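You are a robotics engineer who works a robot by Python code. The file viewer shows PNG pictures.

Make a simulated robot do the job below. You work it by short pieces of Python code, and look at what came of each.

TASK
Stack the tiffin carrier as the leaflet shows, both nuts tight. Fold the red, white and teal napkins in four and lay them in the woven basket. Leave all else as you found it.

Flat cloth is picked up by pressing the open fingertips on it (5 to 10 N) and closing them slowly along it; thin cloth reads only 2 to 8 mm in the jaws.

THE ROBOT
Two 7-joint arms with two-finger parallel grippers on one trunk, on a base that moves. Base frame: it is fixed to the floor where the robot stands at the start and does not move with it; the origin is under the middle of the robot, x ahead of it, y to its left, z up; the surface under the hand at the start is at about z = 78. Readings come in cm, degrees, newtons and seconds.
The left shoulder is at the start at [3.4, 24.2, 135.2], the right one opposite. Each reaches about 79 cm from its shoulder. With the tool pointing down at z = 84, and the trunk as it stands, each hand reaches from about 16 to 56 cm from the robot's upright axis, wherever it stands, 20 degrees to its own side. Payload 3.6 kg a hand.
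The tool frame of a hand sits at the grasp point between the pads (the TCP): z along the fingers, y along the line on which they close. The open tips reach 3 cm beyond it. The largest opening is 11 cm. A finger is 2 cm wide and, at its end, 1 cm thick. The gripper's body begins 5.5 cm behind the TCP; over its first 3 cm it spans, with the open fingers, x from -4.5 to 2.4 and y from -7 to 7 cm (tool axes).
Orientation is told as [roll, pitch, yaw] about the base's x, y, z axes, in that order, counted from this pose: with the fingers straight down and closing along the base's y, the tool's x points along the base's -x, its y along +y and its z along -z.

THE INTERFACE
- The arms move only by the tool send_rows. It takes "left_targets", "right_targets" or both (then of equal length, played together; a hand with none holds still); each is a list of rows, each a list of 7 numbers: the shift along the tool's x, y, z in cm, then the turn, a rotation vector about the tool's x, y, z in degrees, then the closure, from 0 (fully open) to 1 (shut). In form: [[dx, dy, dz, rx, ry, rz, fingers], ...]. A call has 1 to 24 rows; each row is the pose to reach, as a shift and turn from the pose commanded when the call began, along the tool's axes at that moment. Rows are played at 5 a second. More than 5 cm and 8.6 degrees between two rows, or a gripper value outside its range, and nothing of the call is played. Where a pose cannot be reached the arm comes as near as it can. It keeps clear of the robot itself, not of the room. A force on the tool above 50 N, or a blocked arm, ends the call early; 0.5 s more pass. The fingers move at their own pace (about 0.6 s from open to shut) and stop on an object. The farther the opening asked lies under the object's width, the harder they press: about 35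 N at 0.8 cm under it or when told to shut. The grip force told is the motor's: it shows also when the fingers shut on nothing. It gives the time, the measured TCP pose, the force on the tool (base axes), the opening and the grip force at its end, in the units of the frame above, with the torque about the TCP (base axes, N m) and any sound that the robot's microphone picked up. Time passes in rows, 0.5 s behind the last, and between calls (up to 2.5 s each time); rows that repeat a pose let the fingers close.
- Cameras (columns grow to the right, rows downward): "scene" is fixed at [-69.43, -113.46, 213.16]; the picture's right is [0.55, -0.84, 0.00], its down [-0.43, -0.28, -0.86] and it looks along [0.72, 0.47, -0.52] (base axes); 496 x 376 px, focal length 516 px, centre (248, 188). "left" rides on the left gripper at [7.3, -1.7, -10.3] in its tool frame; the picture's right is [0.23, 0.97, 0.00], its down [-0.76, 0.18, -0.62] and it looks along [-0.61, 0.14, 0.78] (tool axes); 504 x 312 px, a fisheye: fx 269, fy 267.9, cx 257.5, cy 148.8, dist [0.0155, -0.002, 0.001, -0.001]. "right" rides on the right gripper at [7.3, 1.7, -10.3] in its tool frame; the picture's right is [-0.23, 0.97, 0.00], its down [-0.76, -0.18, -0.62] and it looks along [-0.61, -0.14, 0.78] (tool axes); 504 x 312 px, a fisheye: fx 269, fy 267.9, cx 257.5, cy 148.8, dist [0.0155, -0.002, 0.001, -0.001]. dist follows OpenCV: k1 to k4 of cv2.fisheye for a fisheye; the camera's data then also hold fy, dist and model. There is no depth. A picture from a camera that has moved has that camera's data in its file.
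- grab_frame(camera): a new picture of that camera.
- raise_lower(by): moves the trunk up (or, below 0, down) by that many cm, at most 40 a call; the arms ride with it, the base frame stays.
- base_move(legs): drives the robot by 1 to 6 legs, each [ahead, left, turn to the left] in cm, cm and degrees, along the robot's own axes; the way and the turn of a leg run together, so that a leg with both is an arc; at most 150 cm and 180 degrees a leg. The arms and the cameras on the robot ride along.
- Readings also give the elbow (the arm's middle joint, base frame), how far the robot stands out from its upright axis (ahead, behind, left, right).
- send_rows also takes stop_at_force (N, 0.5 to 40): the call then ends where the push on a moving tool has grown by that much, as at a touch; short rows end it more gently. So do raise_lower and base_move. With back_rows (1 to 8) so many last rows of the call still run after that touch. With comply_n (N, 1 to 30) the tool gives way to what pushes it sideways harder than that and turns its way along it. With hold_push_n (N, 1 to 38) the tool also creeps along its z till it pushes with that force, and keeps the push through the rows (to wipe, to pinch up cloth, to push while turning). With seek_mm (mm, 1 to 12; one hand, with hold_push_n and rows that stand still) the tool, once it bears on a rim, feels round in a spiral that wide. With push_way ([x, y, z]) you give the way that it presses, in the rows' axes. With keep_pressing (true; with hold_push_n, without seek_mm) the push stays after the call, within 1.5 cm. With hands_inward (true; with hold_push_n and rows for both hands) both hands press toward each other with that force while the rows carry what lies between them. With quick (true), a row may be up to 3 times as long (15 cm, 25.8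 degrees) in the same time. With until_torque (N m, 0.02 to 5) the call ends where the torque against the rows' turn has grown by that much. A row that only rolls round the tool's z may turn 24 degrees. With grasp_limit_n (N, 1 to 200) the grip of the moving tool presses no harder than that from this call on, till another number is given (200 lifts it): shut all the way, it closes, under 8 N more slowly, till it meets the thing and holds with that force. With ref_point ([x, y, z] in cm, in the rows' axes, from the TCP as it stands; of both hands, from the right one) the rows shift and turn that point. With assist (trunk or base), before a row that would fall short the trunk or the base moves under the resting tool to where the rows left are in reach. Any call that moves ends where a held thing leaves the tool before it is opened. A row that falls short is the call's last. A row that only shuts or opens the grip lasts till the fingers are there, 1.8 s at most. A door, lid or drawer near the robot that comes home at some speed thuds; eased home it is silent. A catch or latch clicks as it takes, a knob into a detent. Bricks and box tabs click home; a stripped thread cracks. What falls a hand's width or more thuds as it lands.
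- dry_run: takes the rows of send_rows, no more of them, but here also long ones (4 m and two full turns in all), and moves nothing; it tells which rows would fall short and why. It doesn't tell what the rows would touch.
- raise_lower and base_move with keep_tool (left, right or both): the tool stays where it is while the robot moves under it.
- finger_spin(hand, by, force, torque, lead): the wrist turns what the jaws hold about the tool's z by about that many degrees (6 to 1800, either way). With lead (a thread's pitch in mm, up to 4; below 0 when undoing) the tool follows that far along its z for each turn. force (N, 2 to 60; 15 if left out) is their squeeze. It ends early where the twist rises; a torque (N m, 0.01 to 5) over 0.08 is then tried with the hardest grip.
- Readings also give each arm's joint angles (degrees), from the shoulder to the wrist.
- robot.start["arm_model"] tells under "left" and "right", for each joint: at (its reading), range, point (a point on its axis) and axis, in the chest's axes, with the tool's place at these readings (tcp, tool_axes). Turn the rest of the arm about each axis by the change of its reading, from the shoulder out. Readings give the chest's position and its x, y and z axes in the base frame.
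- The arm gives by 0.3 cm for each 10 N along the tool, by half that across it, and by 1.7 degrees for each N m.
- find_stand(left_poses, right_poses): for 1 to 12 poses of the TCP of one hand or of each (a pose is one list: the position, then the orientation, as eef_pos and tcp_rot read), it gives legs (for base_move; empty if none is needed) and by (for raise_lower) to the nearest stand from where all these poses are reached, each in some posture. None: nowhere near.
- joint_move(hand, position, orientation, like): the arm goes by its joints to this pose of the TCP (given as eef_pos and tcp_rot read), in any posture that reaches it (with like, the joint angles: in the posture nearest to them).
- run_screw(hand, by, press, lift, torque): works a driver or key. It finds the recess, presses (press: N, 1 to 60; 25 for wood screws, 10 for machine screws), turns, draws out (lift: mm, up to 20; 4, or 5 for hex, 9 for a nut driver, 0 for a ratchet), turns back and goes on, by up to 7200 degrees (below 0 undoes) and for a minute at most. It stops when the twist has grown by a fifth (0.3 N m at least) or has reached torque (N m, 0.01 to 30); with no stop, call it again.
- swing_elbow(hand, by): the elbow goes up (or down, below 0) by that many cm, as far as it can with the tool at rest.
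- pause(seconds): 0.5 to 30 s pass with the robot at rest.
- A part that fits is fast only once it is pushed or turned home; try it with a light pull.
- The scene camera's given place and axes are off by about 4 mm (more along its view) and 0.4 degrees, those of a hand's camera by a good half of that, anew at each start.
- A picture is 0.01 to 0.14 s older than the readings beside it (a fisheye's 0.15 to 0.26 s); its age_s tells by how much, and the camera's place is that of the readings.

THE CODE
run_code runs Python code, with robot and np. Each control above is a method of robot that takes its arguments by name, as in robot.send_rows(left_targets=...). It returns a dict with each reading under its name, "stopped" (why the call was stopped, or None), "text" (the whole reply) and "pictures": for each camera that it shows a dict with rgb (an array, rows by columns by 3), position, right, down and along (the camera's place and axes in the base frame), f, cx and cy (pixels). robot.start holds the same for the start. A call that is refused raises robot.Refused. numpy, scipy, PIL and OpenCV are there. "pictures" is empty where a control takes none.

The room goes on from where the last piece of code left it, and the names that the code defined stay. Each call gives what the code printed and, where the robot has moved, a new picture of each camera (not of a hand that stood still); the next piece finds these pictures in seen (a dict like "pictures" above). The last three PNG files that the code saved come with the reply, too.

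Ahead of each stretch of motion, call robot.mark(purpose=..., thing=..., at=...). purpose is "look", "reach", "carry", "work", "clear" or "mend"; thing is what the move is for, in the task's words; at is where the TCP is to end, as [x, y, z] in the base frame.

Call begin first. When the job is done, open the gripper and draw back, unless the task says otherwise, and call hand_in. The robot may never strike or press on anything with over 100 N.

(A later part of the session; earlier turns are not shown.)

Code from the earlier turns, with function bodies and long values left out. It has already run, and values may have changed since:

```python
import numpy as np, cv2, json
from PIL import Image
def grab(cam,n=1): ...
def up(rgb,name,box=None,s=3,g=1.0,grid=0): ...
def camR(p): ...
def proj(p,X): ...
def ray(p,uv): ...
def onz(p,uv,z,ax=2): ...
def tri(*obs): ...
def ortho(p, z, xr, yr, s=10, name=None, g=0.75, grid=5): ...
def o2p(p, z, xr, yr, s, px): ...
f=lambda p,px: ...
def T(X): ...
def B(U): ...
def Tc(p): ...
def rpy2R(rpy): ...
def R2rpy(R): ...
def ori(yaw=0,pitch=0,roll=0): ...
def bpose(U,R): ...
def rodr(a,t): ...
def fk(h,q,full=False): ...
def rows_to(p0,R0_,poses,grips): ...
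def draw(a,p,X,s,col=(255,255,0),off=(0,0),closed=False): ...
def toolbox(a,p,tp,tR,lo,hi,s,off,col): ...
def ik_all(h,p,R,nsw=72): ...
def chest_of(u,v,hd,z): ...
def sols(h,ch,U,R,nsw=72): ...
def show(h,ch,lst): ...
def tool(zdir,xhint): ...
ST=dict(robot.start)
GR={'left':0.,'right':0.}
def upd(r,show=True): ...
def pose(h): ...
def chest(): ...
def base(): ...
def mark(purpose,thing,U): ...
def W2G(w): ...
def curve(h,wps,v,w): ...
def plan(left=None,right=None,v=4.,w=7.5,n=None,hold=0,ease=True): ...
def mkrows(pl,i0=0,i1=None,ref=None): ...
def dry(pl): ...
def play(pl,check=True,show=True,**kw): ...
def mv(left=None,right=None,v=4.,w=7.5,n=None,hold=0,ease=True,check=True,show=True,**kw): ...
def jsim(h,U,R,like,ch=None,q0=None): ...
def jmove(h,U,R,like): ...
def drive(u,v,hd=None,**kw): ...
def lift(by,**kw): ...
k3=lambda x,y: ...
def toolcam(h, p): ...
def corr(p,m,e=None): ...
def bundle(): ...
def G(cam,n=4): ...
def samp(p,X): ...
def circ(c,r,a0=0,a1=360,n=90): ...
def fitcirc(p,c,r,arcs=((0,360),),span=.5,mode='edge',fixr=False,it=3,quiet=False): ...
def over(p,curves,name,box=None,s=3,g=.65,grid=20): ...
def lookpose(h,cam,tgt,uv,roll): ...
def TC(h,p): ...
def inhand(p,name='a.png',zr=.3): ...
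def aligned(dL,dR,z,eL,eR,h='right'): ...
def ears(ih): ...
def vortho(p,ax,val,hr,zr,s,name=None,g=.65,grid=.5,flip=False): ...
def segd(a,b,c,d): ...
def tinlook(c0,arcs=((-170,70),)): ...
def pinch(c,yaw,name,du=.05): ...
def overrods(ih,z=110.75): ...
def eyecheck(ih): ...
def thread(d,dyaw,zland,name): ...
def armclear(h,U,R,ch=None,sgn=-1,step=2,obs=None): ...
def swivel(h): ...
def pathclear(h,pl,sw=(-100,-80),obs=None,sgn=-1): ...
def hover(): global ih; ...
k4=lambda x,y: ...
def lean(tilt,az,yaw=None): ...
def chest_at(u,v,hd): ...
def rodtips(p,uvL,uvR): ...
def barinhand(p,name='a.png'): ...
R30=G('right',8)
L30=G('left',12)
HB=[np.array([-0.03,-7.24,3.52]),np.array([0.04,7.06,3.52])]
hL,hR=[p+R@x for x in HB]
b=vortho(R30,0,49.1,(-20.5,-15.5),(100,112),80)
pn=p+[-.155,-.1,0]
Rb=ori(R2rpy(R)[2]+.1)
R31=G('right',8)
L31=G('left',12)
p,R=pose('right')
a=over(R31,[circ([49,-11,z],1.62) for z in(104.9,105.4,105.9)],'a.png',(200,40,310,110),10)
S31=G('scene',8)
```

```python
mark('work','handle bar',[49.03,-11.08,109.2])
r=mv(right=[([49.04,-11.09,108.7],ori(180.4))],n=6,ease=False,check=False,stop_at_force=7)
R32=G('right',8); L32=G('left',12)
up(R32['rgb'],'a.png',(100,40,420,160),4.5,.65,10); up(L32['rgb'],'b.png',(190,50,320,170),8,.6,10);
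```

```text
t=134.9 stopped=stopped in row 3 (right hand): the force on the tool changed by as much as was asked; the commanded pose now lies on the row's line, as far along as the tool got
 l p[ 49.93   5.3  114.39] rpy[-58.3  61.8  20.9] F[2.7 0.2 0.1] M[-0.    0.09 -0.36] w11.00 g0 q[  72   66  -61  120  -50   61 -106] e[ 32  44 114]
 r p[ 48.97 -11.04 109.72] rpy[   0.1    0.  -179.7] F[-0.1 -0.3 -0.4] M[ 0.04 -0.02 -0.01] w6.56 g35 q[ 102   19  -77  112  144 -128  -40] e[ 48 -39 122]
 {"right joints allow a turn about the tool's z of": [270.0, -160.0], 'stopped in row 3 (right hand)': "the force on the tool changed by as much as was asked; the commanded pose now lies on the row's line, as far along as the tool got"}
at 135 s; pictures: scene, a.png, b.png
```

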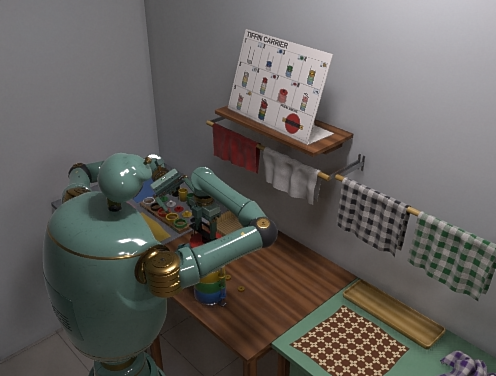

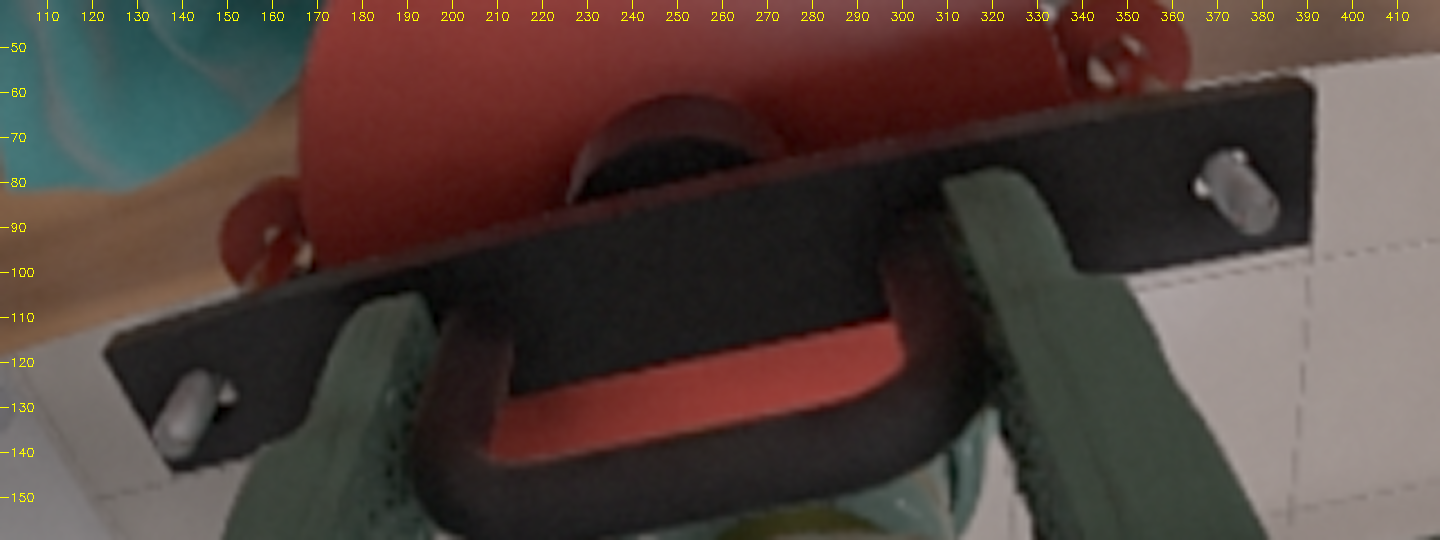

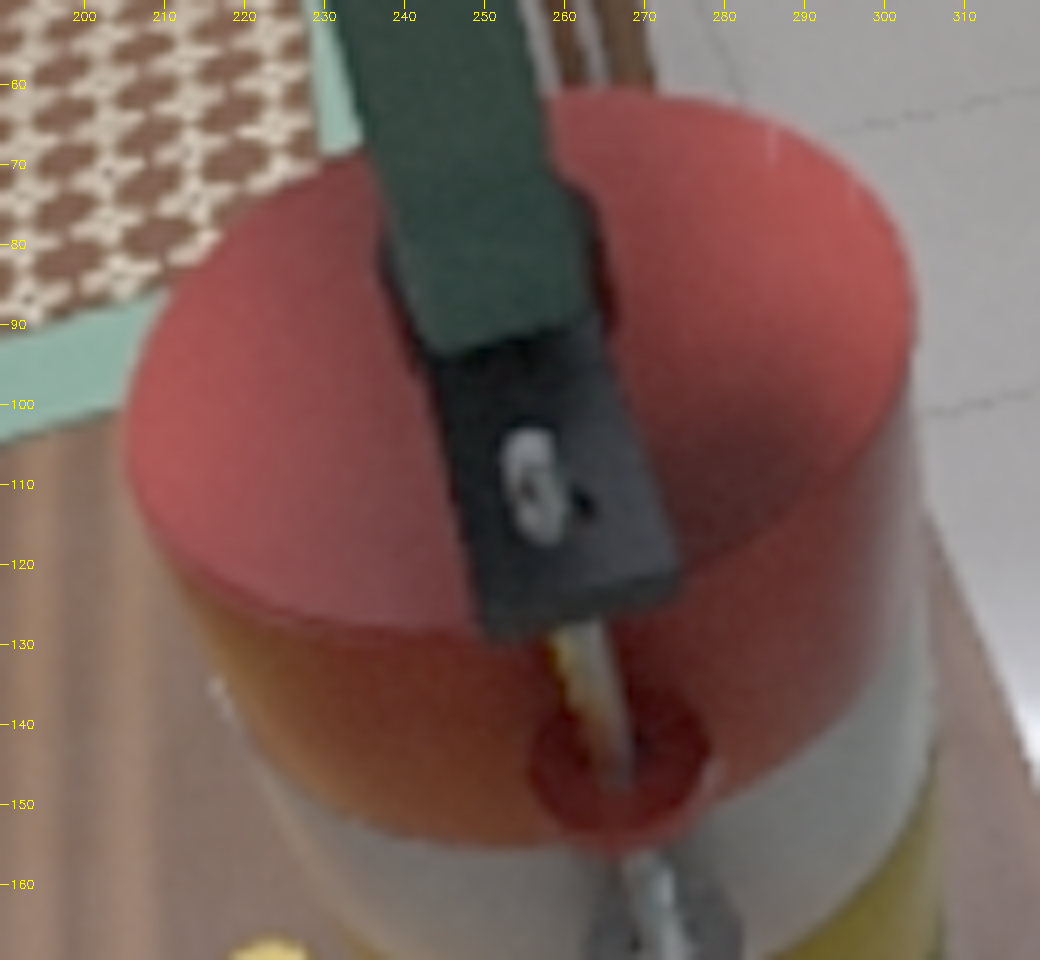

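```python
STK=np.array([49.1,-10.95])
def stackclear(h,pl,sw=(-100,-50),sgn=-1):
    ch=chest(); S=ch[0]+ch[1]@[1.96,24.18*(1 if h=='left' else -1),0]; out=[]
    def dist(P):
        P=np.atleast_2d(P); d=[]
        for c,r_,top in[(STK,6.0,103.5),(STK+[0,7.15],1.3,107.6),(STK-[0,7.15],1.3,107.6),(STK+[0,2.5],1,111),(STK-[0,2.5],1,111)]:
            d.append(np.hypot(np.clip(np.hypot(*(P[:,:2]-c).T)-r_,0,None),np.clip(P[:,2]-top,0,None)))
        return np.min(d,0)
    t=np.linspace(0,1,25)[:,None]
    for U,R,g in pl[h]:
        s=[x for x in sols(h,ch,U,R,36) if (sgn==0 or np.sign(x[0][5])==sgn) and sw[0]-1<=x[2]<=sw[1]+1]; W=U-19*R[:,2]
        arm=min([min((dist(W+(x[3]-W)*t)-(3.7+1.5*t[:,0])).min(),(dist(S+(x[3]-S)*t)-5).min()) for x in s] or [-99])
        body=np.array([[x,y,z] for x in(-2.4,2.4) for y in(-6.5,-3,0,3,6.5) for z in(-5.5,-11)]+[[-4.5,y,z] for y in(-1.5,0,1.5) for z in(-6,-11)]+[[9.5,y,z] for y in(-3,0,3) for z in(-8.5,-13)])
        out.append('%.1f/%.1f/%.1f'%(arm,dist(W)[0]-5.5,dist(U+body@R.T).min()))
    print('  arm/wrist/body:',' '.join(out))
NR=np.array([59.53,-16.98,77.95]); Rn=lean(2.5,150,150); print(Rn[:,2])
Uh=NR+[.9,-.5,7]
pl=plan(right=[([50,-11.1,112],None),([57.5,-13,111.5],ori(172)),([62.5,-18.3,102],Rn,W2G(5)),([61.6,-18.1,92],None),(Uh,None,W2G(4))],v=4)
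stackclear('right',pl); stackclear('right',{'right':[(NR-3.25*Rn[:,2],Rn,0)]})
mark('clear','handle bar',[50,-11.1,112])
r=mv(right=[(None,None,W2G(7.8))],n=1,check=False,show=False)
mark('reach','right nut',Uh)
r=mv(right=[([50,-11.1,112],None),([57.5,-13,111.5],ori(172)),([62.5,-18.3,102],Rn,W2G(5)),([61.6,-18.1,92],None),(Uh,None,W2G(4))],v=4)
R33=G('right',8); cn,rn=fitcirc(R33,NR+[0,0,1.15],1.3,arcs=((70,230),),span=.7); ch_,rh_=fitcirc(R33,cn,.3,span=.15)
over(R33,[circ(cn,rn),circ(cn-[0,0,1.15],rn),circ(ch_,rh_)],'a.png',(190,20,330,130),8);
```

```text
[-0.04  0.02 -1.  ]
  arm/wrist/body: 13.1/14.5/6.5 13.5/14.7/6.5 12.9/15.4/7.1 13.0/14.8/7.1 10.7/13.4/7.8 9.6/11.8/7.0 6.5/9.8/5.0 5.1/8.0/4.4 4.2/5.2/3.9 3.4/3.0/3.2 3.1/2.4/2.8
  arm/wrist/body: 2.2/1.5/2.0
t=138.4 stopped=None
 l p[ 49.93   5.27 114.39] rpy[-58.3  61.8  20.9] F[2.7 0.1 0.1] M[-0.    0.09 -0.36] w11.00 g0 q[  72   66  -61  120  -50   61 -106] e[ 32  44 114]
 r p[ 60.51 -17.45  84.9 ] rpy[  0.1  -2.8 149.9] F[ 0.1 -0.1 -0.2] M[0.02 0.03 0.  ] w3.96 g0 q[  68   23  -76   85  100 -109  -56] e[ 44 -41 106]
 {"right joints allow a turn about the tool's z of": [230.0, -120.0]}
  circle [ 59.39 -16.98  79.1 ] r 1.289 inl 39/40
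  circle [ 59.37 -16.99  79.1 ] r 0.296 inl 86/90
at 138 s; pictures: scene, right, a.png
```

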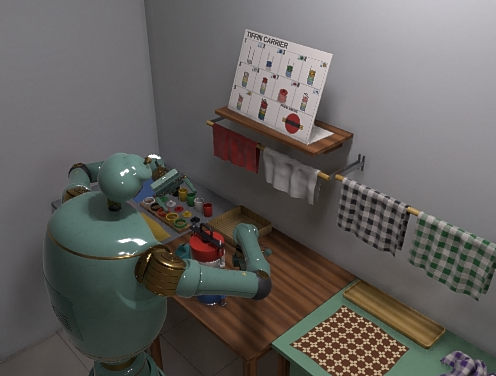

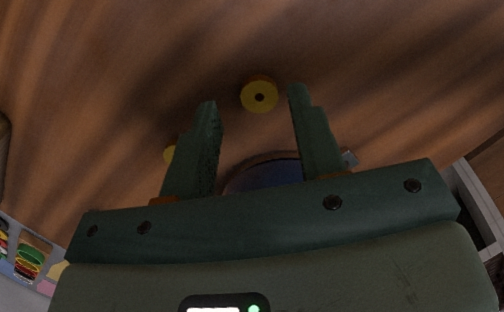

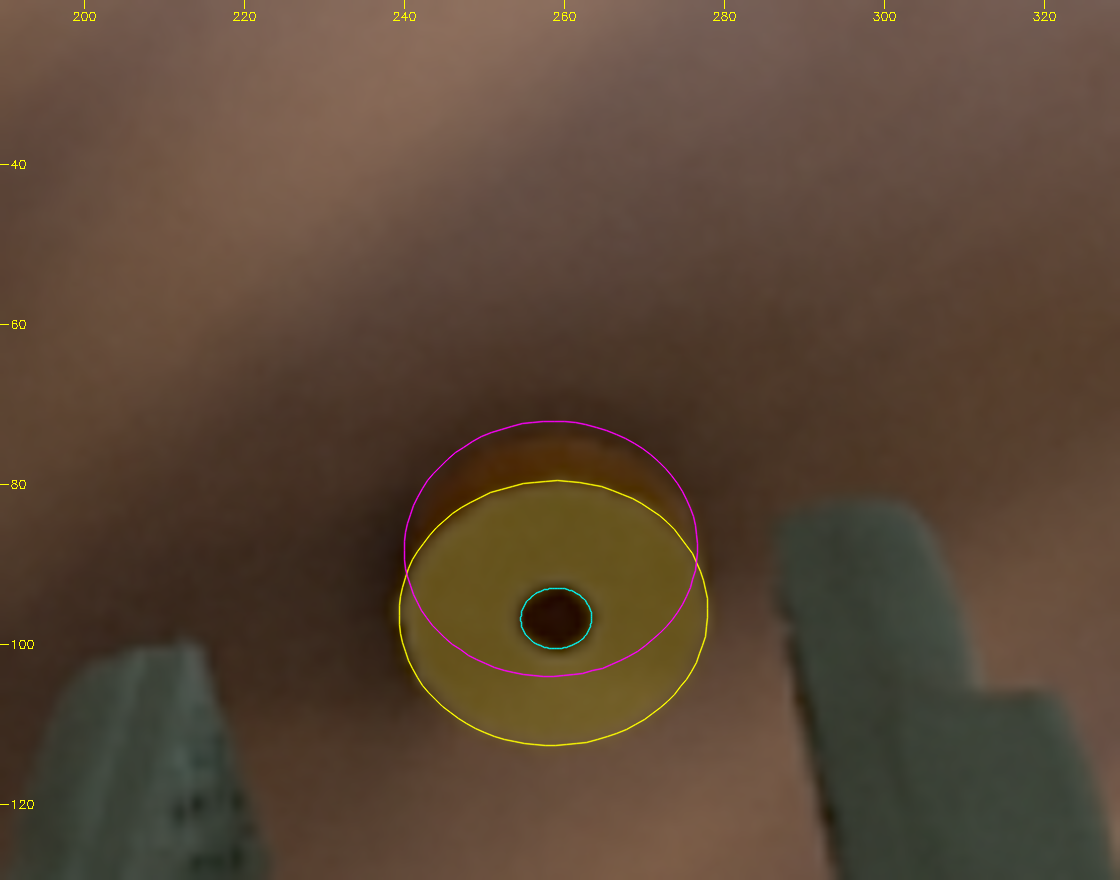

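```python
def picknut(h,N,Rn,name):
    U=N-3.0*Rn[:,2]; mark('reach',name,U+[0,0,.15])
    pl=plan(**{h:[(U-1.2*Rn[:,2],Rn),(U+[0,0,-.7],Rn)]},n=8,ease=False)
    r=play(pl,check=False,stop_at_force=3)
    p,R=pose(h); print(' touch z',p[2])
    r=mv(**{h:[([U[0],U[1],p[2]+.1],Rn),(None,None,1.)]},n=3,hold=1,ease=False,check=False)
    return p[2]
def nutinhand(h,p,name='a.png'):
    tc=TC(h,p); c,r_=fitcirc(tc,[0,0,2.3],.3,span=.25,fixr=True); c2,r2=fitcirc(tc,c,1.3,arcs=((130,230),),span=.25,fixr=True)
    over(tc,[circ(c,.3),circ(c,1.3),circ(c+[0,0,.9],1.3)],name,(190,50,330,170),8,.6,10); return c
zt=picknut('right',np.array([59.32,-16.93,78.05]),Rn,'right nut')
R34=G('right',8); NT=nutinhand('right',R34)
```

```text
t=140.9 stopped=stopped in row 8 (right hand): the force on the tool changed by as much as was asked; the commanded pose now lies on the row's line, as far along as the tool got
 l p[ 49.88   5.28 114.4 ] rpy[-58.3  61.8  20.9] F[2.6 0.3 0.2] M[ 0.01  0.08 -0.34] w11.00 g0 q[  72   66  -61  120  -50   61 -106] e[ 32  44 114]
 r p[ 59.43 -16.99  81.  ] rpy[ -0.4  -2.2 149.9] F[-1.3 -0.7  2.3] M[ 0.03 -0.01  0.  ] w3.95 g0 q[  63   22  -75   84   93 -105  -58] e[ 43 -41 103]
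 {"right joints allow a turn about the tool's z of": [230.0, -110.0], 'stopped in row 8 (right hand)': "the force on the tool changed by as much as was asked; the commanded pose now lies on the row's line, as far along as the tool got"}
 touch z 81.0
t=141.9 stopped=None
 l p[ 49.93   5.27 114.39] rpy[-58.3  61.8  21. ] F[2.6 0.2 0.1] M[ 0.    0.08 -0.34] w11.00 g0 q[  72   66  -61  120  -50   61 -106] e[ 32  44 114]
 r p[ 59.43 -17.03  81.1 ] rpy[  0.2  -2.4 150.4] F[ 0.1 -0.3  0.1] M[ 0.04 -0.   -0.01] w2.42 g35 q[  63   21  -75   84   94 -106  -58] e[ 43 -41 103]
 {"right joints allow a turn about the tool's z of": [230.0, -110.0]}
  circle [-0.25 -0.09  2.3 ] r 0.300 inl 90/90
  circle [-0.23 -0.12  2.3 ] r 1.300 inl 23/25
at 142 s; pictures: scene, right, a.png
```

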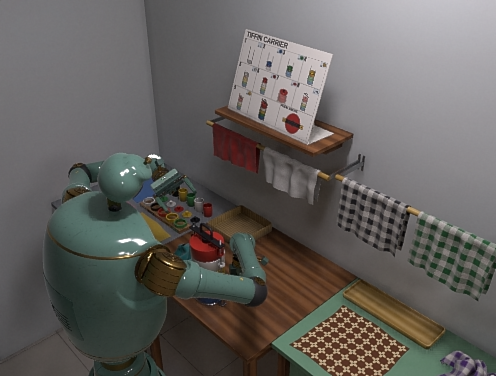

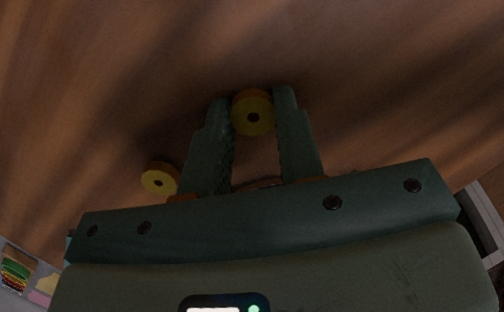

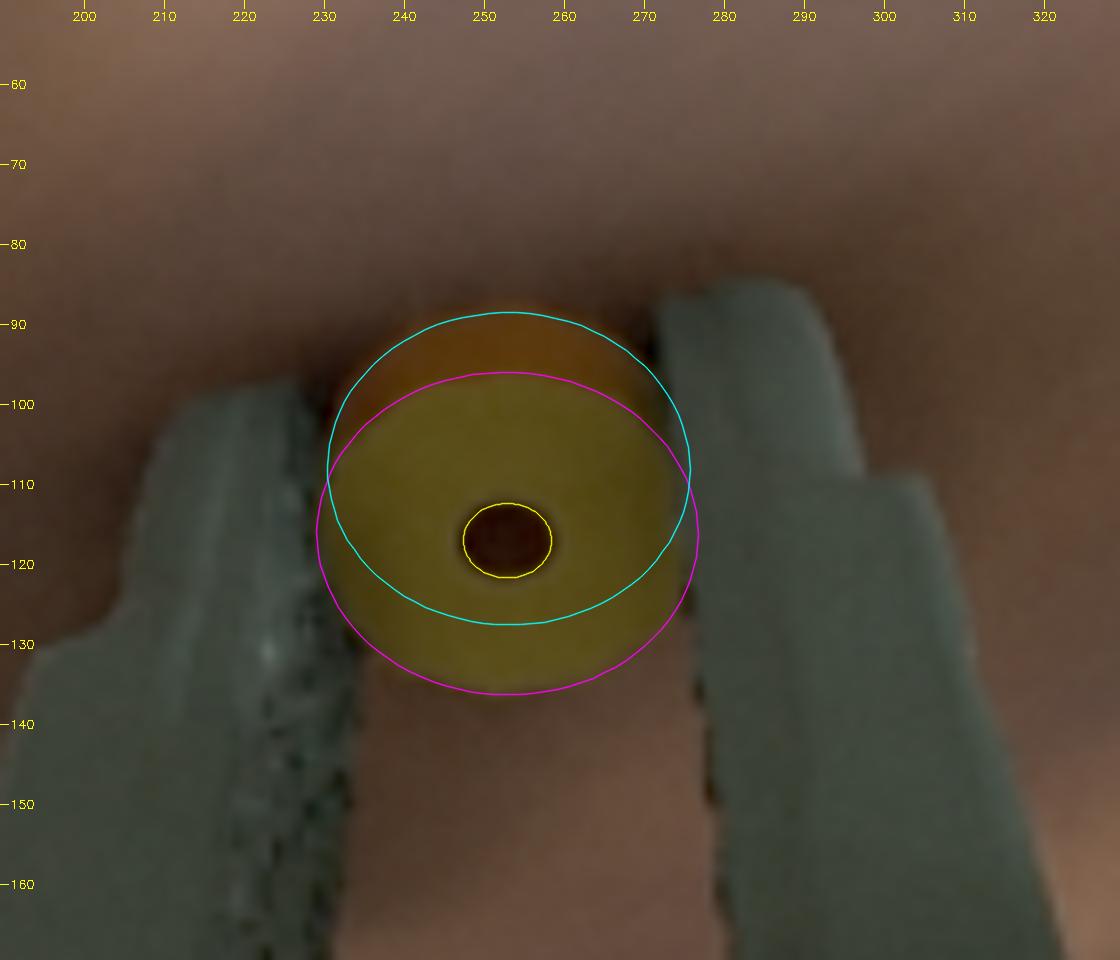

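```python
NB=np.array([-.12,-.04,3.15]); TIPR=np.array([49.09,-18.15,107.46])
Rw=ori(275); Uh=TIPR+[0,0,3.2]-Rw@NB
p,R=pose('right')
pl=plan(right=[(p+[.8,-.6,5],None),([62,-19,101],ori(185)),([57,-18.6,113.5],ori(240)),(Uh,Rw)],v=4,w=8.2)
stackclear('right',pl); print(len(pl['right']))
mark('carry','right nut',Uh)
r=play(pl)
R35=G('right',10); NT=nutinhand('right',R35,'b.png')
over(R35,[circ(TIPR,.22),[TIPR,TIPR-[0,0,1.2]]],'a.png',(200,40,310,140),10,.6,5);
```

```text
arm/wrist/body: 2.5/1.8/2.2 3.3/2.8/2.9 3.9/5.1/3.3 4.9/7.4/3.9 6.2/8.8/4.4 8.8/10.3/5.0 10.1/11.6/6.2 12.8/13.1/6.9 14.1/14.5/6.2 15.2/15.8/6.4 16.1/16.9/7.2 16.7/17.5/8.0 18.1/17.6/8.4 18.0/17.3/8.1 17.8/17.0/8.2 17.7/16.8/8.3 17.5/16.6/8.4 17.5/16.6/8.4
18
t=145.9 stopped=None
 l p[ 49.92   5.29 114.39] rpy[-58.3  61.8  20.9] F[2.5 0.2 0.2] M[ 0.02  0.08 -0.34] w11.00 g0 q[  72   66  -61  120  -50   61 -106] e[ 32  44 114]
 r p[ 49.14 -18.   113.78] rpy[  0.1   0.1 -85.3] F[-0.1 -0.2 -0.7] M[ 0.03 -0.01 -0.01] w2.41 g35 q[ 105   31  -72  117  155 -134 -136] e[ 46 -46 124]
 {"right joints allow a turn about the tool's z of": [360.0, -50.0]}
  circle [-0.25 -0.1   2.3 ] r 0.300 inl 90/90
  circle [-0.2  -0.07  2.3 ] r 1.300 inl 20/25
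at 146 s; pictures: scene, right, b.png, a.png
```

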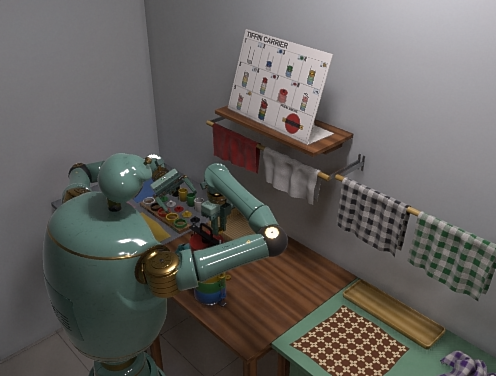

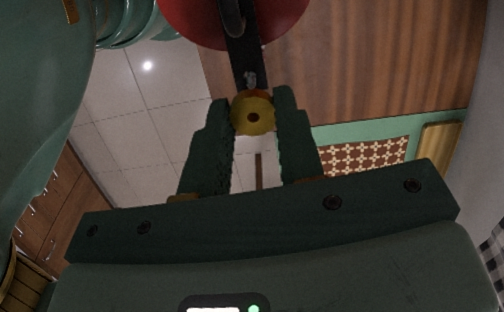

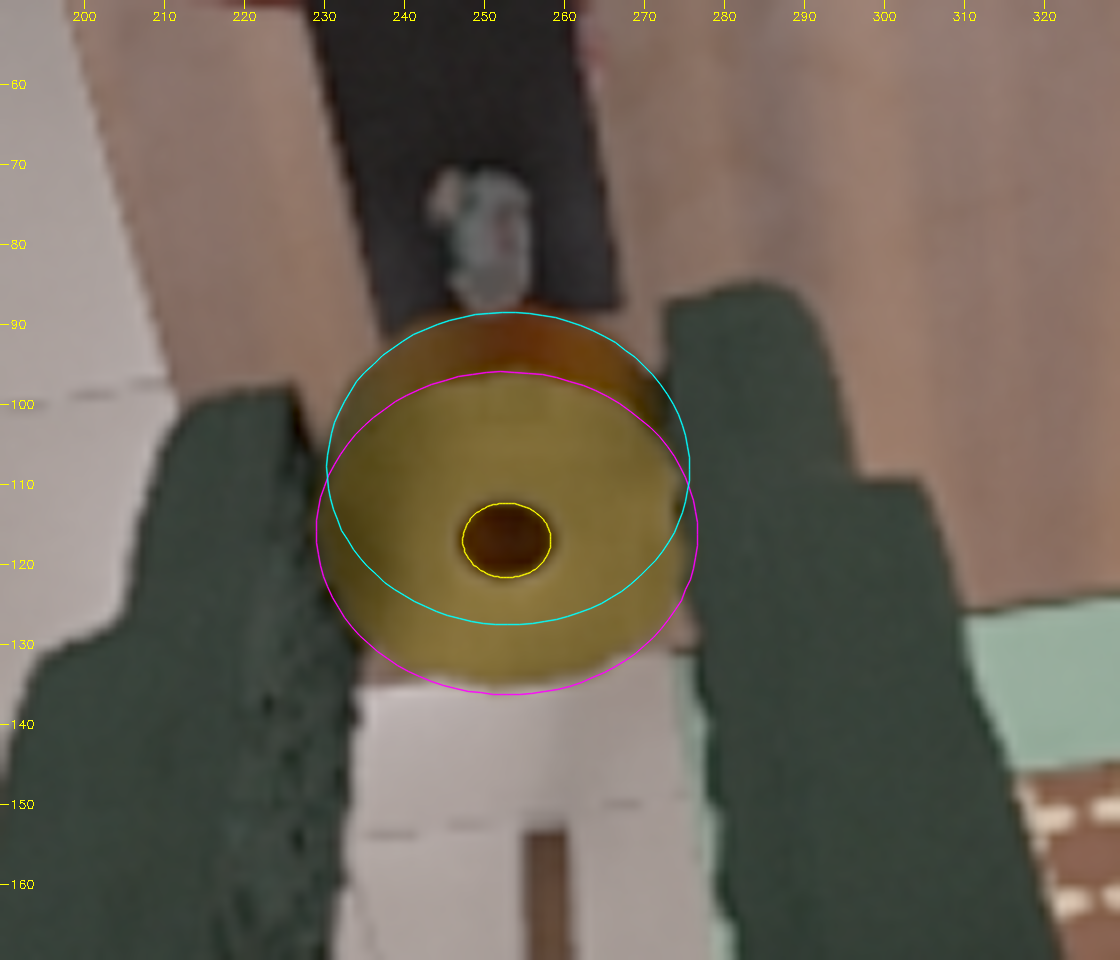

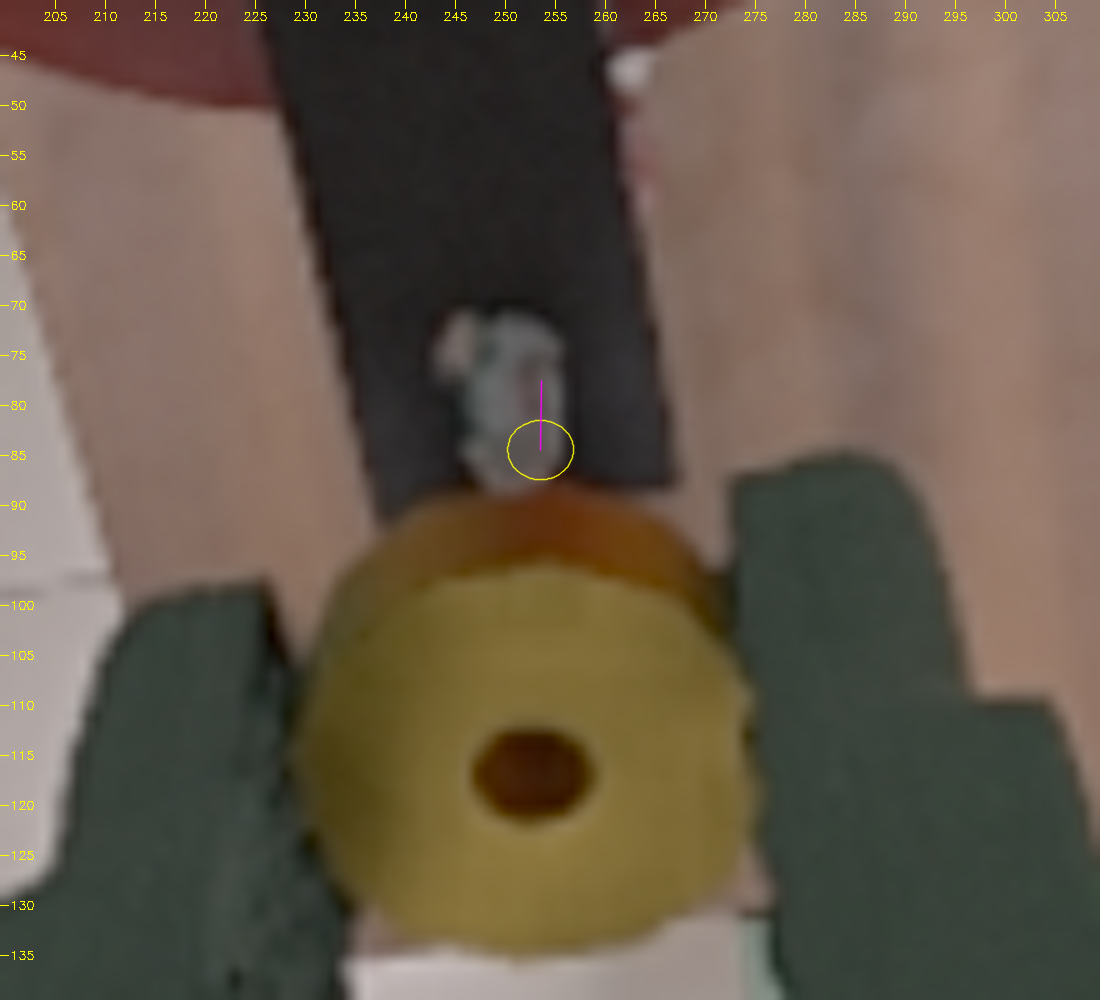

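```python
NB=np.array([-.12,-.07,3.15]); p,R=pose('right')
tt=onz(TC('right',R35),(250.6,85.3),p[2]-TIPR[2]); d=R@(tt-NB); print(tt,d)
pn=p+[d[0],d[1],0]
mark('carry','right nut',[pn[0],pn[1],110.5])
r=play(plan(right=[([pn[0],pn[1],112.8],Rw),([pn[0],pn[1],109.7],Rw)],n=14,ease=False),check=False,stop_at_force=2.5)
R36=G('right',10); nutinhand('right',R36,'a.png')
rows=[[0,0,0,0,0,22.*(i+1),1.] for i in range(13)]
print(robot.dry_run(right_targets=rows)['text'])
```

```text
[-0.16 -0.27  6.32] [-0.19 -0.05 -3.17]
t=148.9 stopped=stopped in row 12 (right hand): the force on the tool changed by as much as was asked; the commanded pose now lies on the row's line, as far along as the tool got
 l p[ 49.91   5.27 114.39] rpy[-58.3  61.8  21. ] F[2.5 0.1 0.3] M[ 0.03  0.08 -0.34] w11.00 g0 q[  72   66  -61  120  -50   61 -106] e[ 32  44 114]
 r p[ 49.01 -18.09 110.77] rpy[ -0.2  -0.2 -84.9] F[-0.1 -0.5  0.7] M[-0.02 -0.01 -0.01] w2.41 g35 q[ 100   31  -73  119  151 -133 -136] e[ 46 -46 122]
 {"right joints allow a turn about the tool's z of": [360.0, -50.0], 'stopped in row 12 (right hand)': "the force on the tool changed by as much as was asked; the commanded pose now lies on the row's line, as far along as the tool got"}
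  circle [-0.25 -0.11  2.3 ] r 0.300 inl 90/90
  circle [-0.2 -0.1  2.3] r 1.300 inl 25/25
every row is in reach
at 149 s; pictures: scene, right, a.png
```

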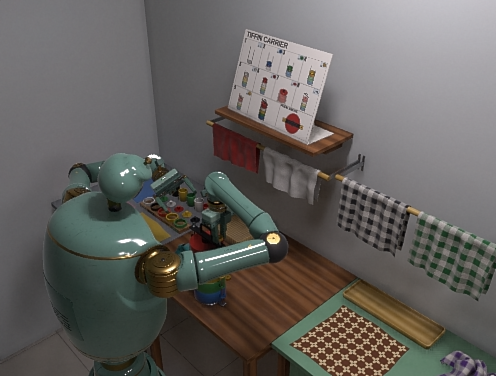

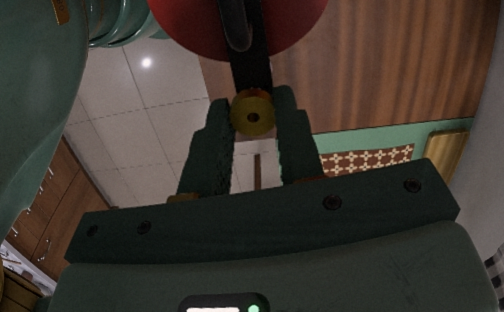

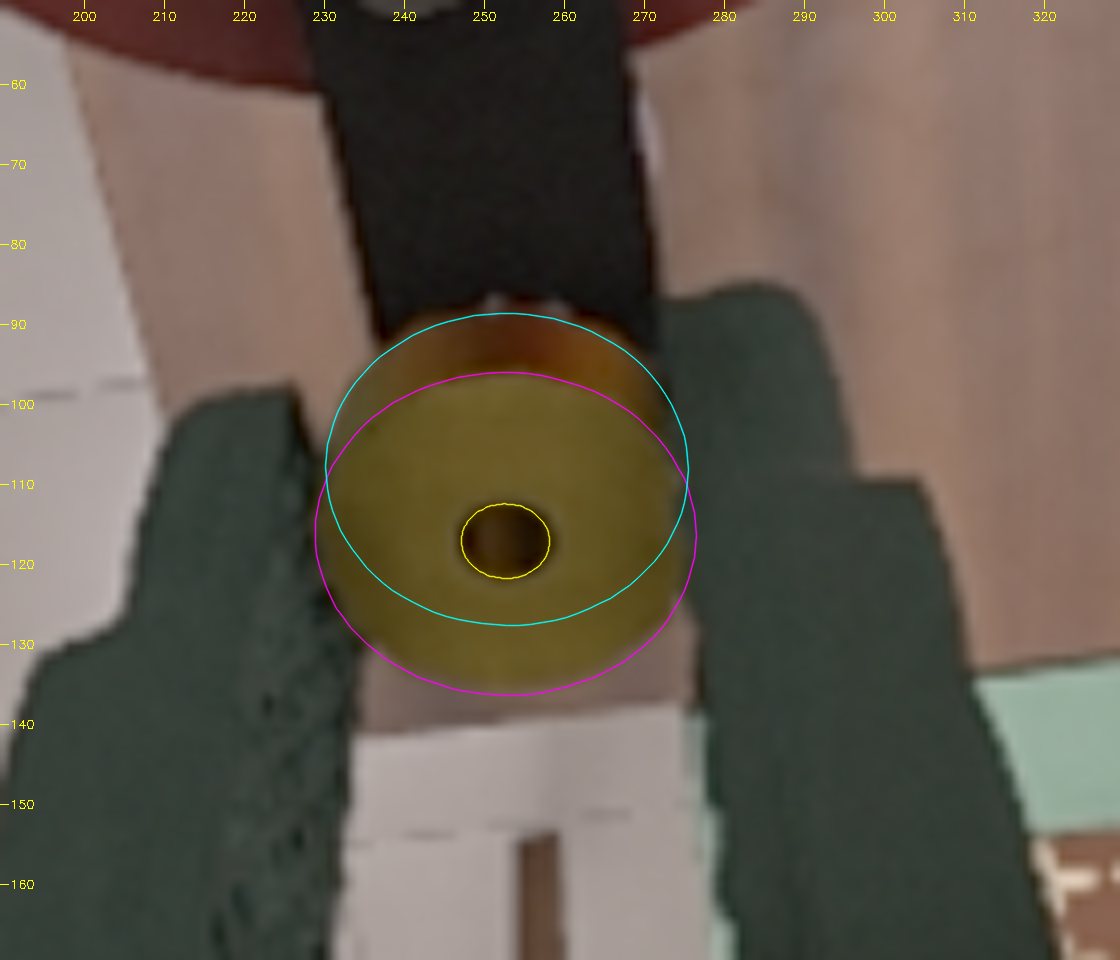

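```python
mark('work','right nut',pose('right')[0]-[0,0,.2])
rows=[[0,0,0,0,0,22.*(i+1),1.] for i in range(13)]
try: r=upd(robot.send_rows(right_targets=rows,hold_push_n=4,until_torque=.2,ref_point=[-.12,0,3.]))
except robot.Refused as ex:
    print('refused',ex); r=upd(robot.send_rows(right_targets=rows,hold_push_n=4,until_torque=.2))
print(r['text'][:400])
R37=G('right',10); nutinhand('right',R37,'a.png'); S37=G('scene',8); up(S37['rgb'],'b.png',(180,205,245,270),14,.7,5);
```

```text
t=152.2 stopped=None
 l p[ 49.93   5.25 114.35] rpy[-58.2  61.8  21. ] F[2.7 0.  0.5] M[ 0.07  0.06 -0.34] w11.00 g0 q[  72   66  -61  120  -50   61 -106] e[ 32  44 114]
 r p[ 48.84 -18.27 109.6 ] rpy[ -0.2  -0.  -11.3] F[-0.1 -2.7 -1.3] M[-0.01 -0.03  0.  ] w2.32 g31 q[ 154   18 -135  121  152  -64   94] e[ 37 -40 144]
 {"right joints allow a turn about the tool's z of": [90.0, -340.0]}
time: 152.2
left_eef_pos: [49.79, -6.46, 114.35]
left_tcp_rot: [-58.2, 61.8, 7.6]
left_ft_force: [2.6, -0.6, 0.5]
left_torque: [0.08, 0.04, -0.34]
left_grip_width: 11.0
left_gripper_force: 0.0
left_joint angles: [72.4, 65.9, -60.9, 120.3, -49.5, 60.9, -105.8]
left_elbow: [41.5, 35.2, 114.49]
right_eef_pos: [43.28, -29.09, 109.6]
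right_tcp_rot: [-0.2, 0.0, -24.7]
right_ft_force: [-0.7, -2.6, -1.3]

  circle [-0.28 -0.16  2.3 ] r 0.300 inl 66/90
  circle [-0.26 -0.12  2.3 ] r 1.300 inl 23/25
at 152 s; pictures: scene, right, a.png, b.png
```

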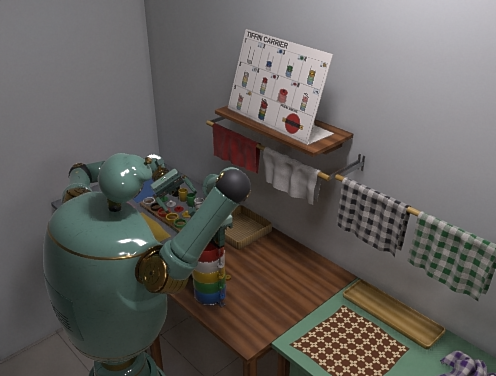

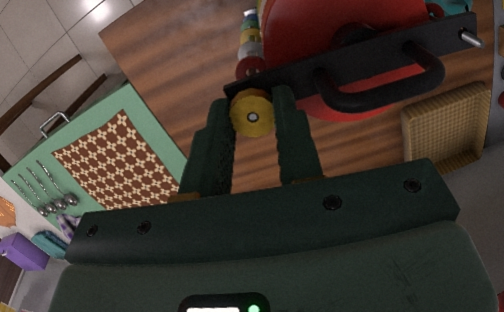

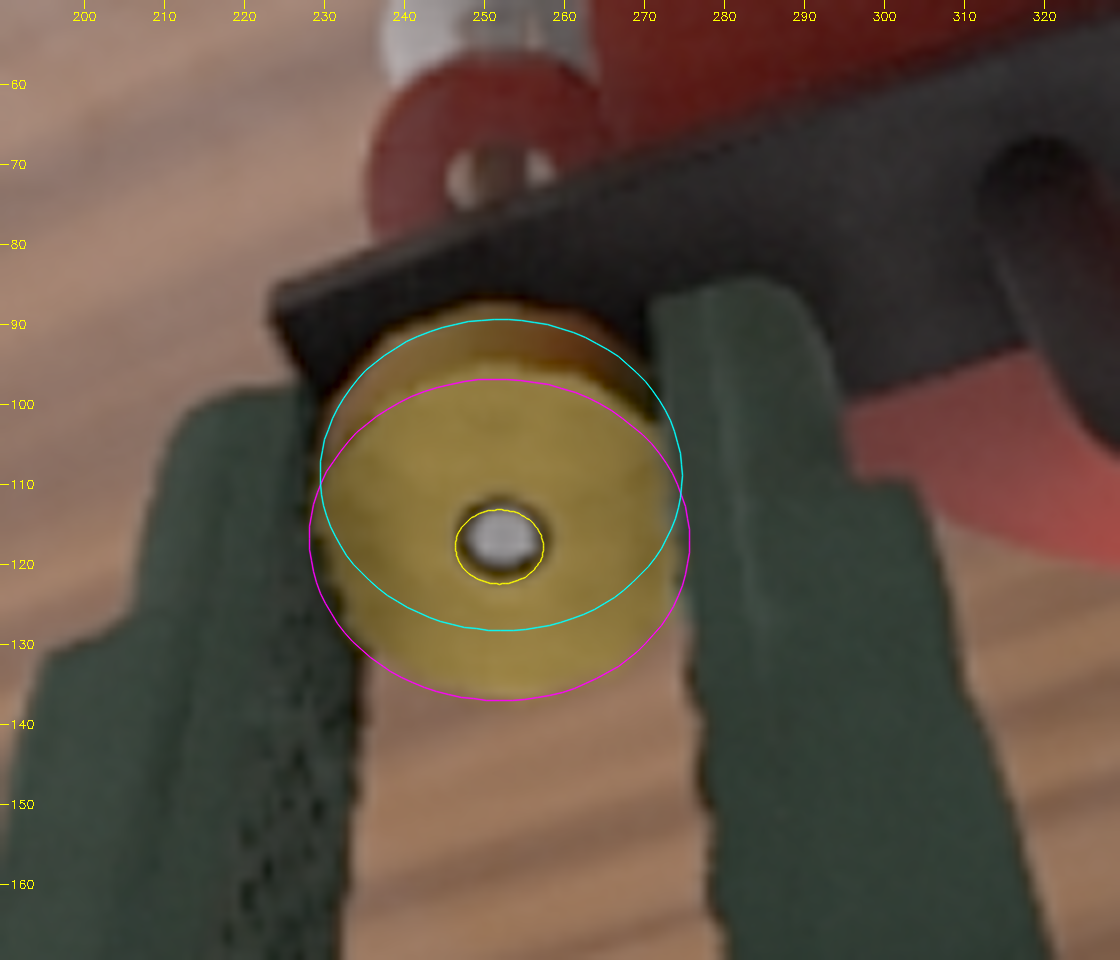

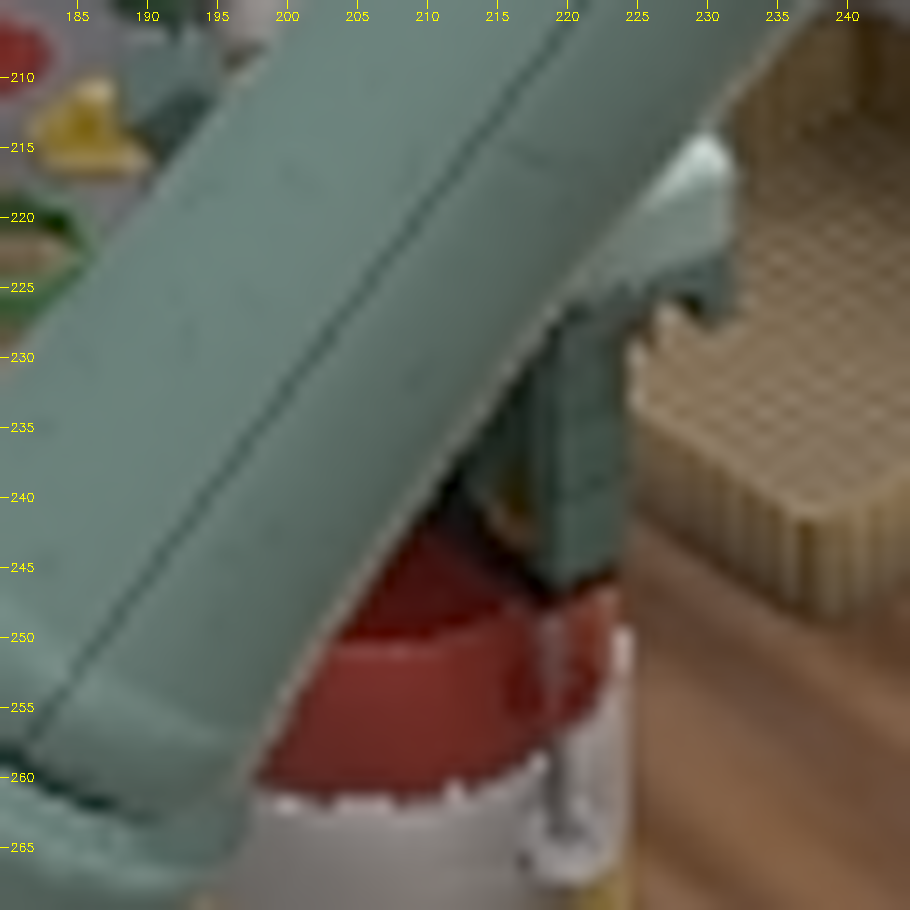

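```python
p,R=pose('right')
print('nut top',onz(R37,(252.3,116.6),p[2]-2.15))
up(R37['rgb'],'a.png',(200,0,504,150),4.5,.6,10)
L37=G('left',12); up(L37['rgb'],'b.png',(180,20,320,170),7,.6,10)
c=np.array([48.97,-18.2,0])
over(R37,[np.array([[c[0]-1.2,c[1]-1.25,z],[c[0]-1.2,c[1]+15.55,z]])*1. if False else np.c_[np.full(30,c[0]-1.2),np.linspace(c[1]-1.25,c[1]+15.55,30),np.full(30,z)] for z in(106.1,106.4)],'c.png',(200,0,504,150),4.5,.6,10);
```

```text
nut top [ 48.94 -18.38 107.45]
at 152 s; pictures: a.png, b.png, c.png
```

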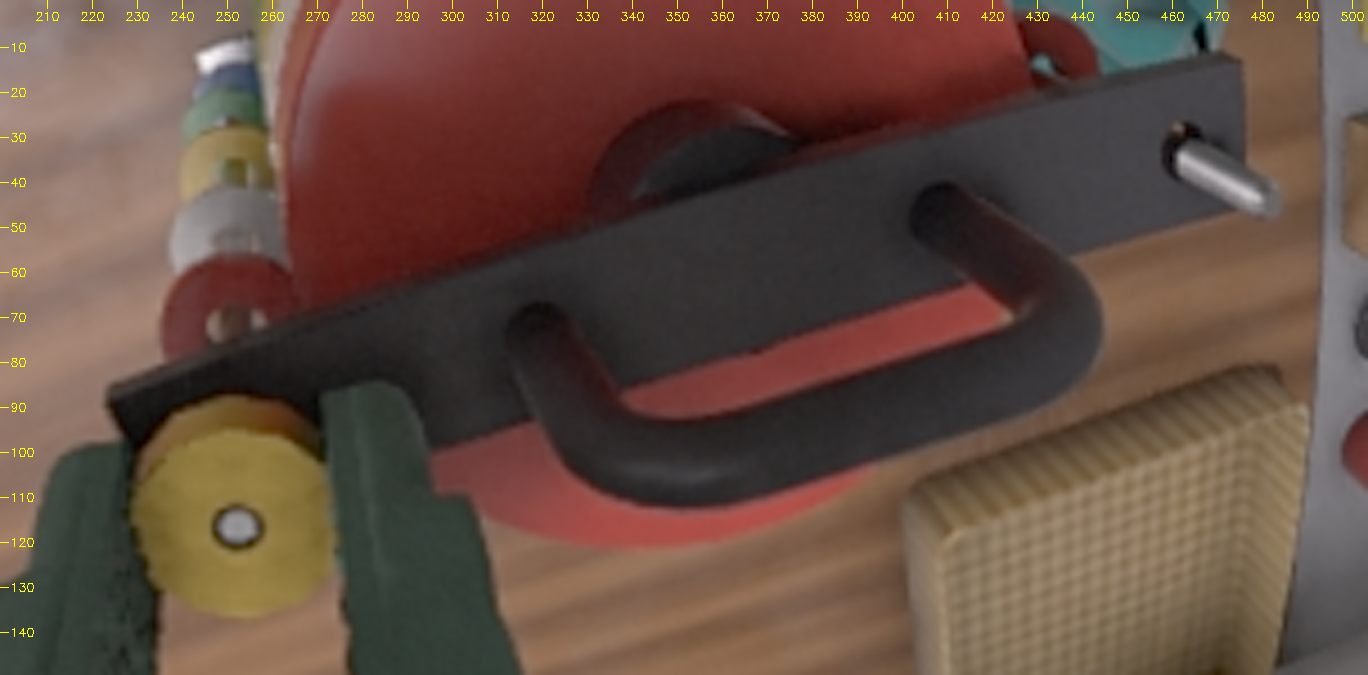

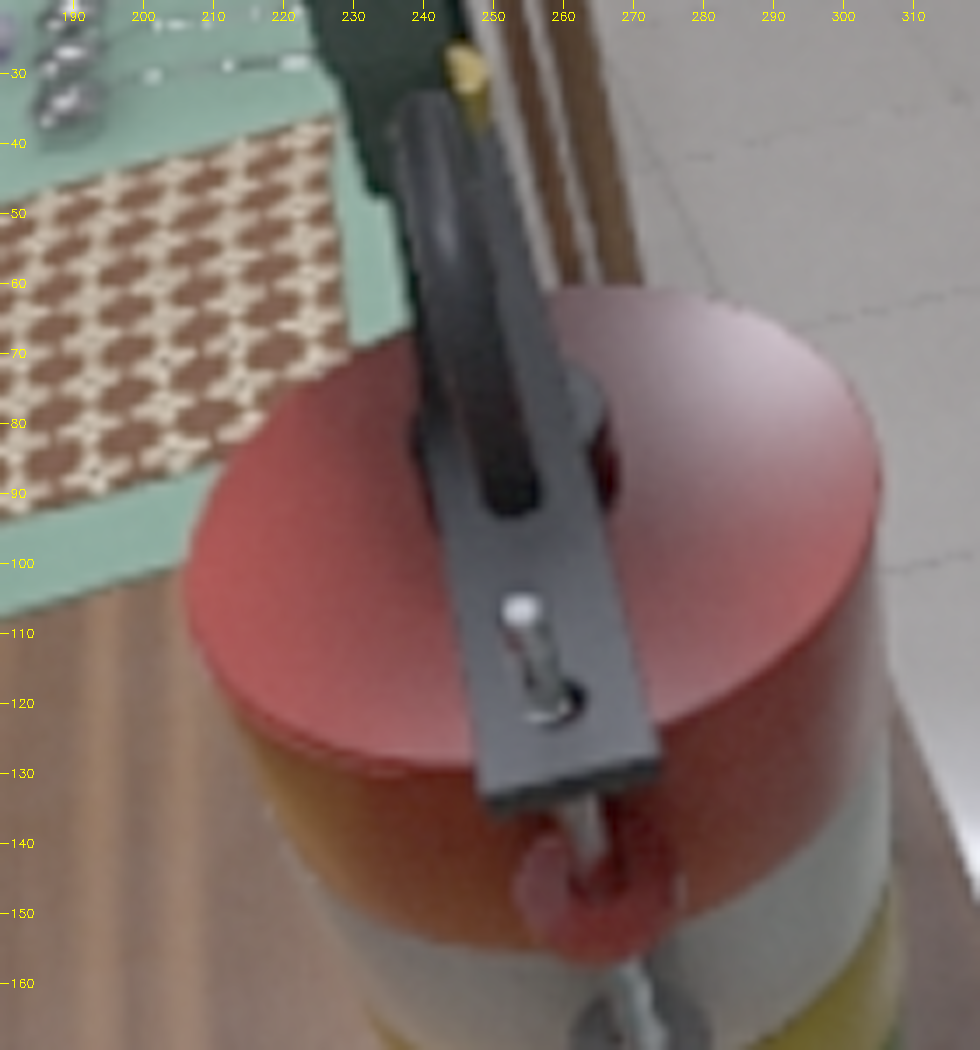

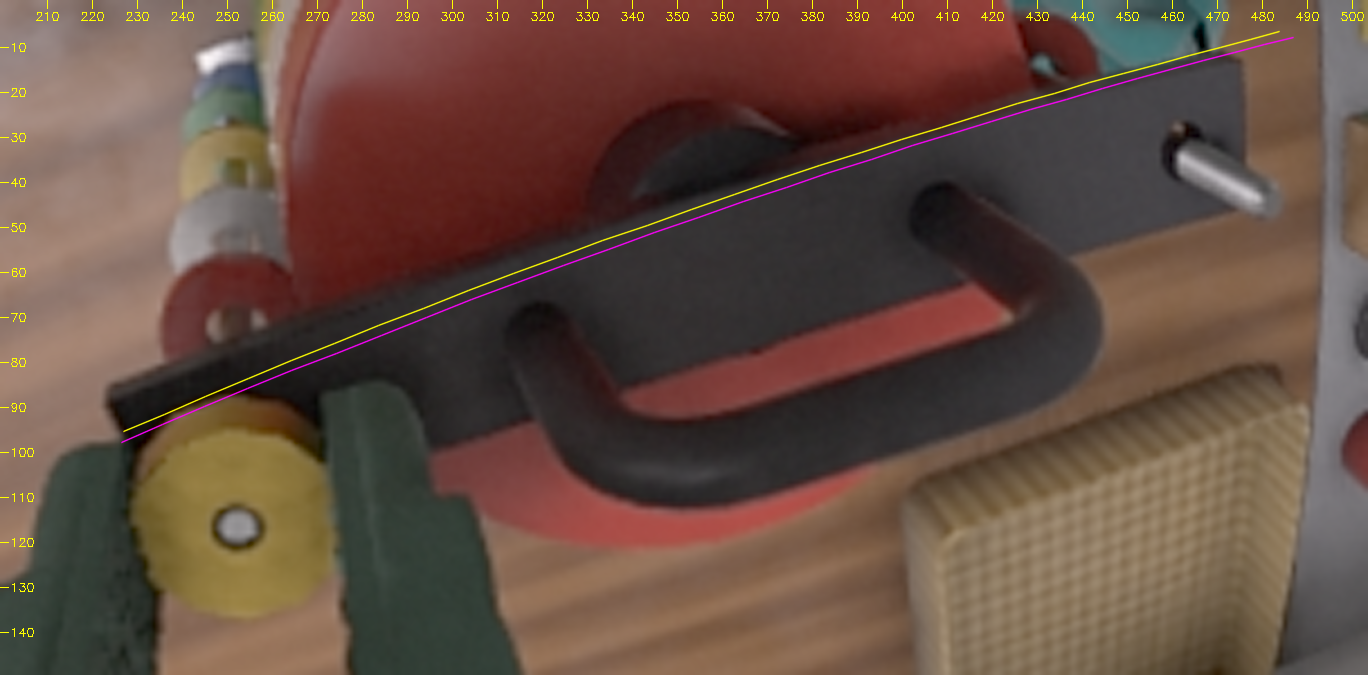

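```python
mark('work','right nut',pose('right')[0]-[0,0,.4])
r=upd(robot.finger_spin(hand='right',by=720,force=12,lead=2)); print(r['text'][-500:])
GR['right']=W2G(ST['right_grip_width'])
R38=G('right',10); L38=G('left',12); up(R38['rgb'],'a.png',(170,40,340,170),7,.6,10); up(L38['rgb'],'b.png',(180,20,320,170),7,.6,10);
```

```text
t=182.5 stopped=None
 l p[ 49.91   5.29 114.35] rpy[-58.3  61.8  21. ] F[2.5 0.1 0.3] M[ 0.03  0.08 -0.35] w11.00 g0 q[  72   66  -61  120  -50   61 -106] e[ 32  44 114]
 r p[ 48.46 -18.65 109.33] rpy[ -0.7  -0.3 -11.9] F[ 0.1 -0.3 -0.2] M[ 0.04  0.02 -0.01] w3.77 g0 q[ 143   27 -122  122  144  -77  110] e[ 40 -44 139]
 {'fingers rolled': 720.0, 'strokes': 5}
orce: [-0.17, -0.66, -0.6]
right_torque: [0.04, 0.01, -0.01]
right_grip_width: 3.77
right_gripper_force: 0.1
right_joint angles: [143.4, 26.6, -122.5, 121.9, 143.8, -77.1, 109.9]
right_elbow: [28.3, -51.7, 139.31]
trunk travel left (down, up): [-31.3, 45.1]
robot x, y, heading: [9.18, -10.35, -13.6]
stands out: [47.0, 32.0, 59.0, 43.0]
chest position: [13.89, -11.29, 119.93]
chest axes: [[0.9638, -0.229, -0.1369], [0.2311, 0.9729, 0.0], [0.1332, -0.0316, 0.9906]]
fingers rolled: 720.0
strokes: 5
at 183 s; pictures: scene, right, a.png, b.png
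```

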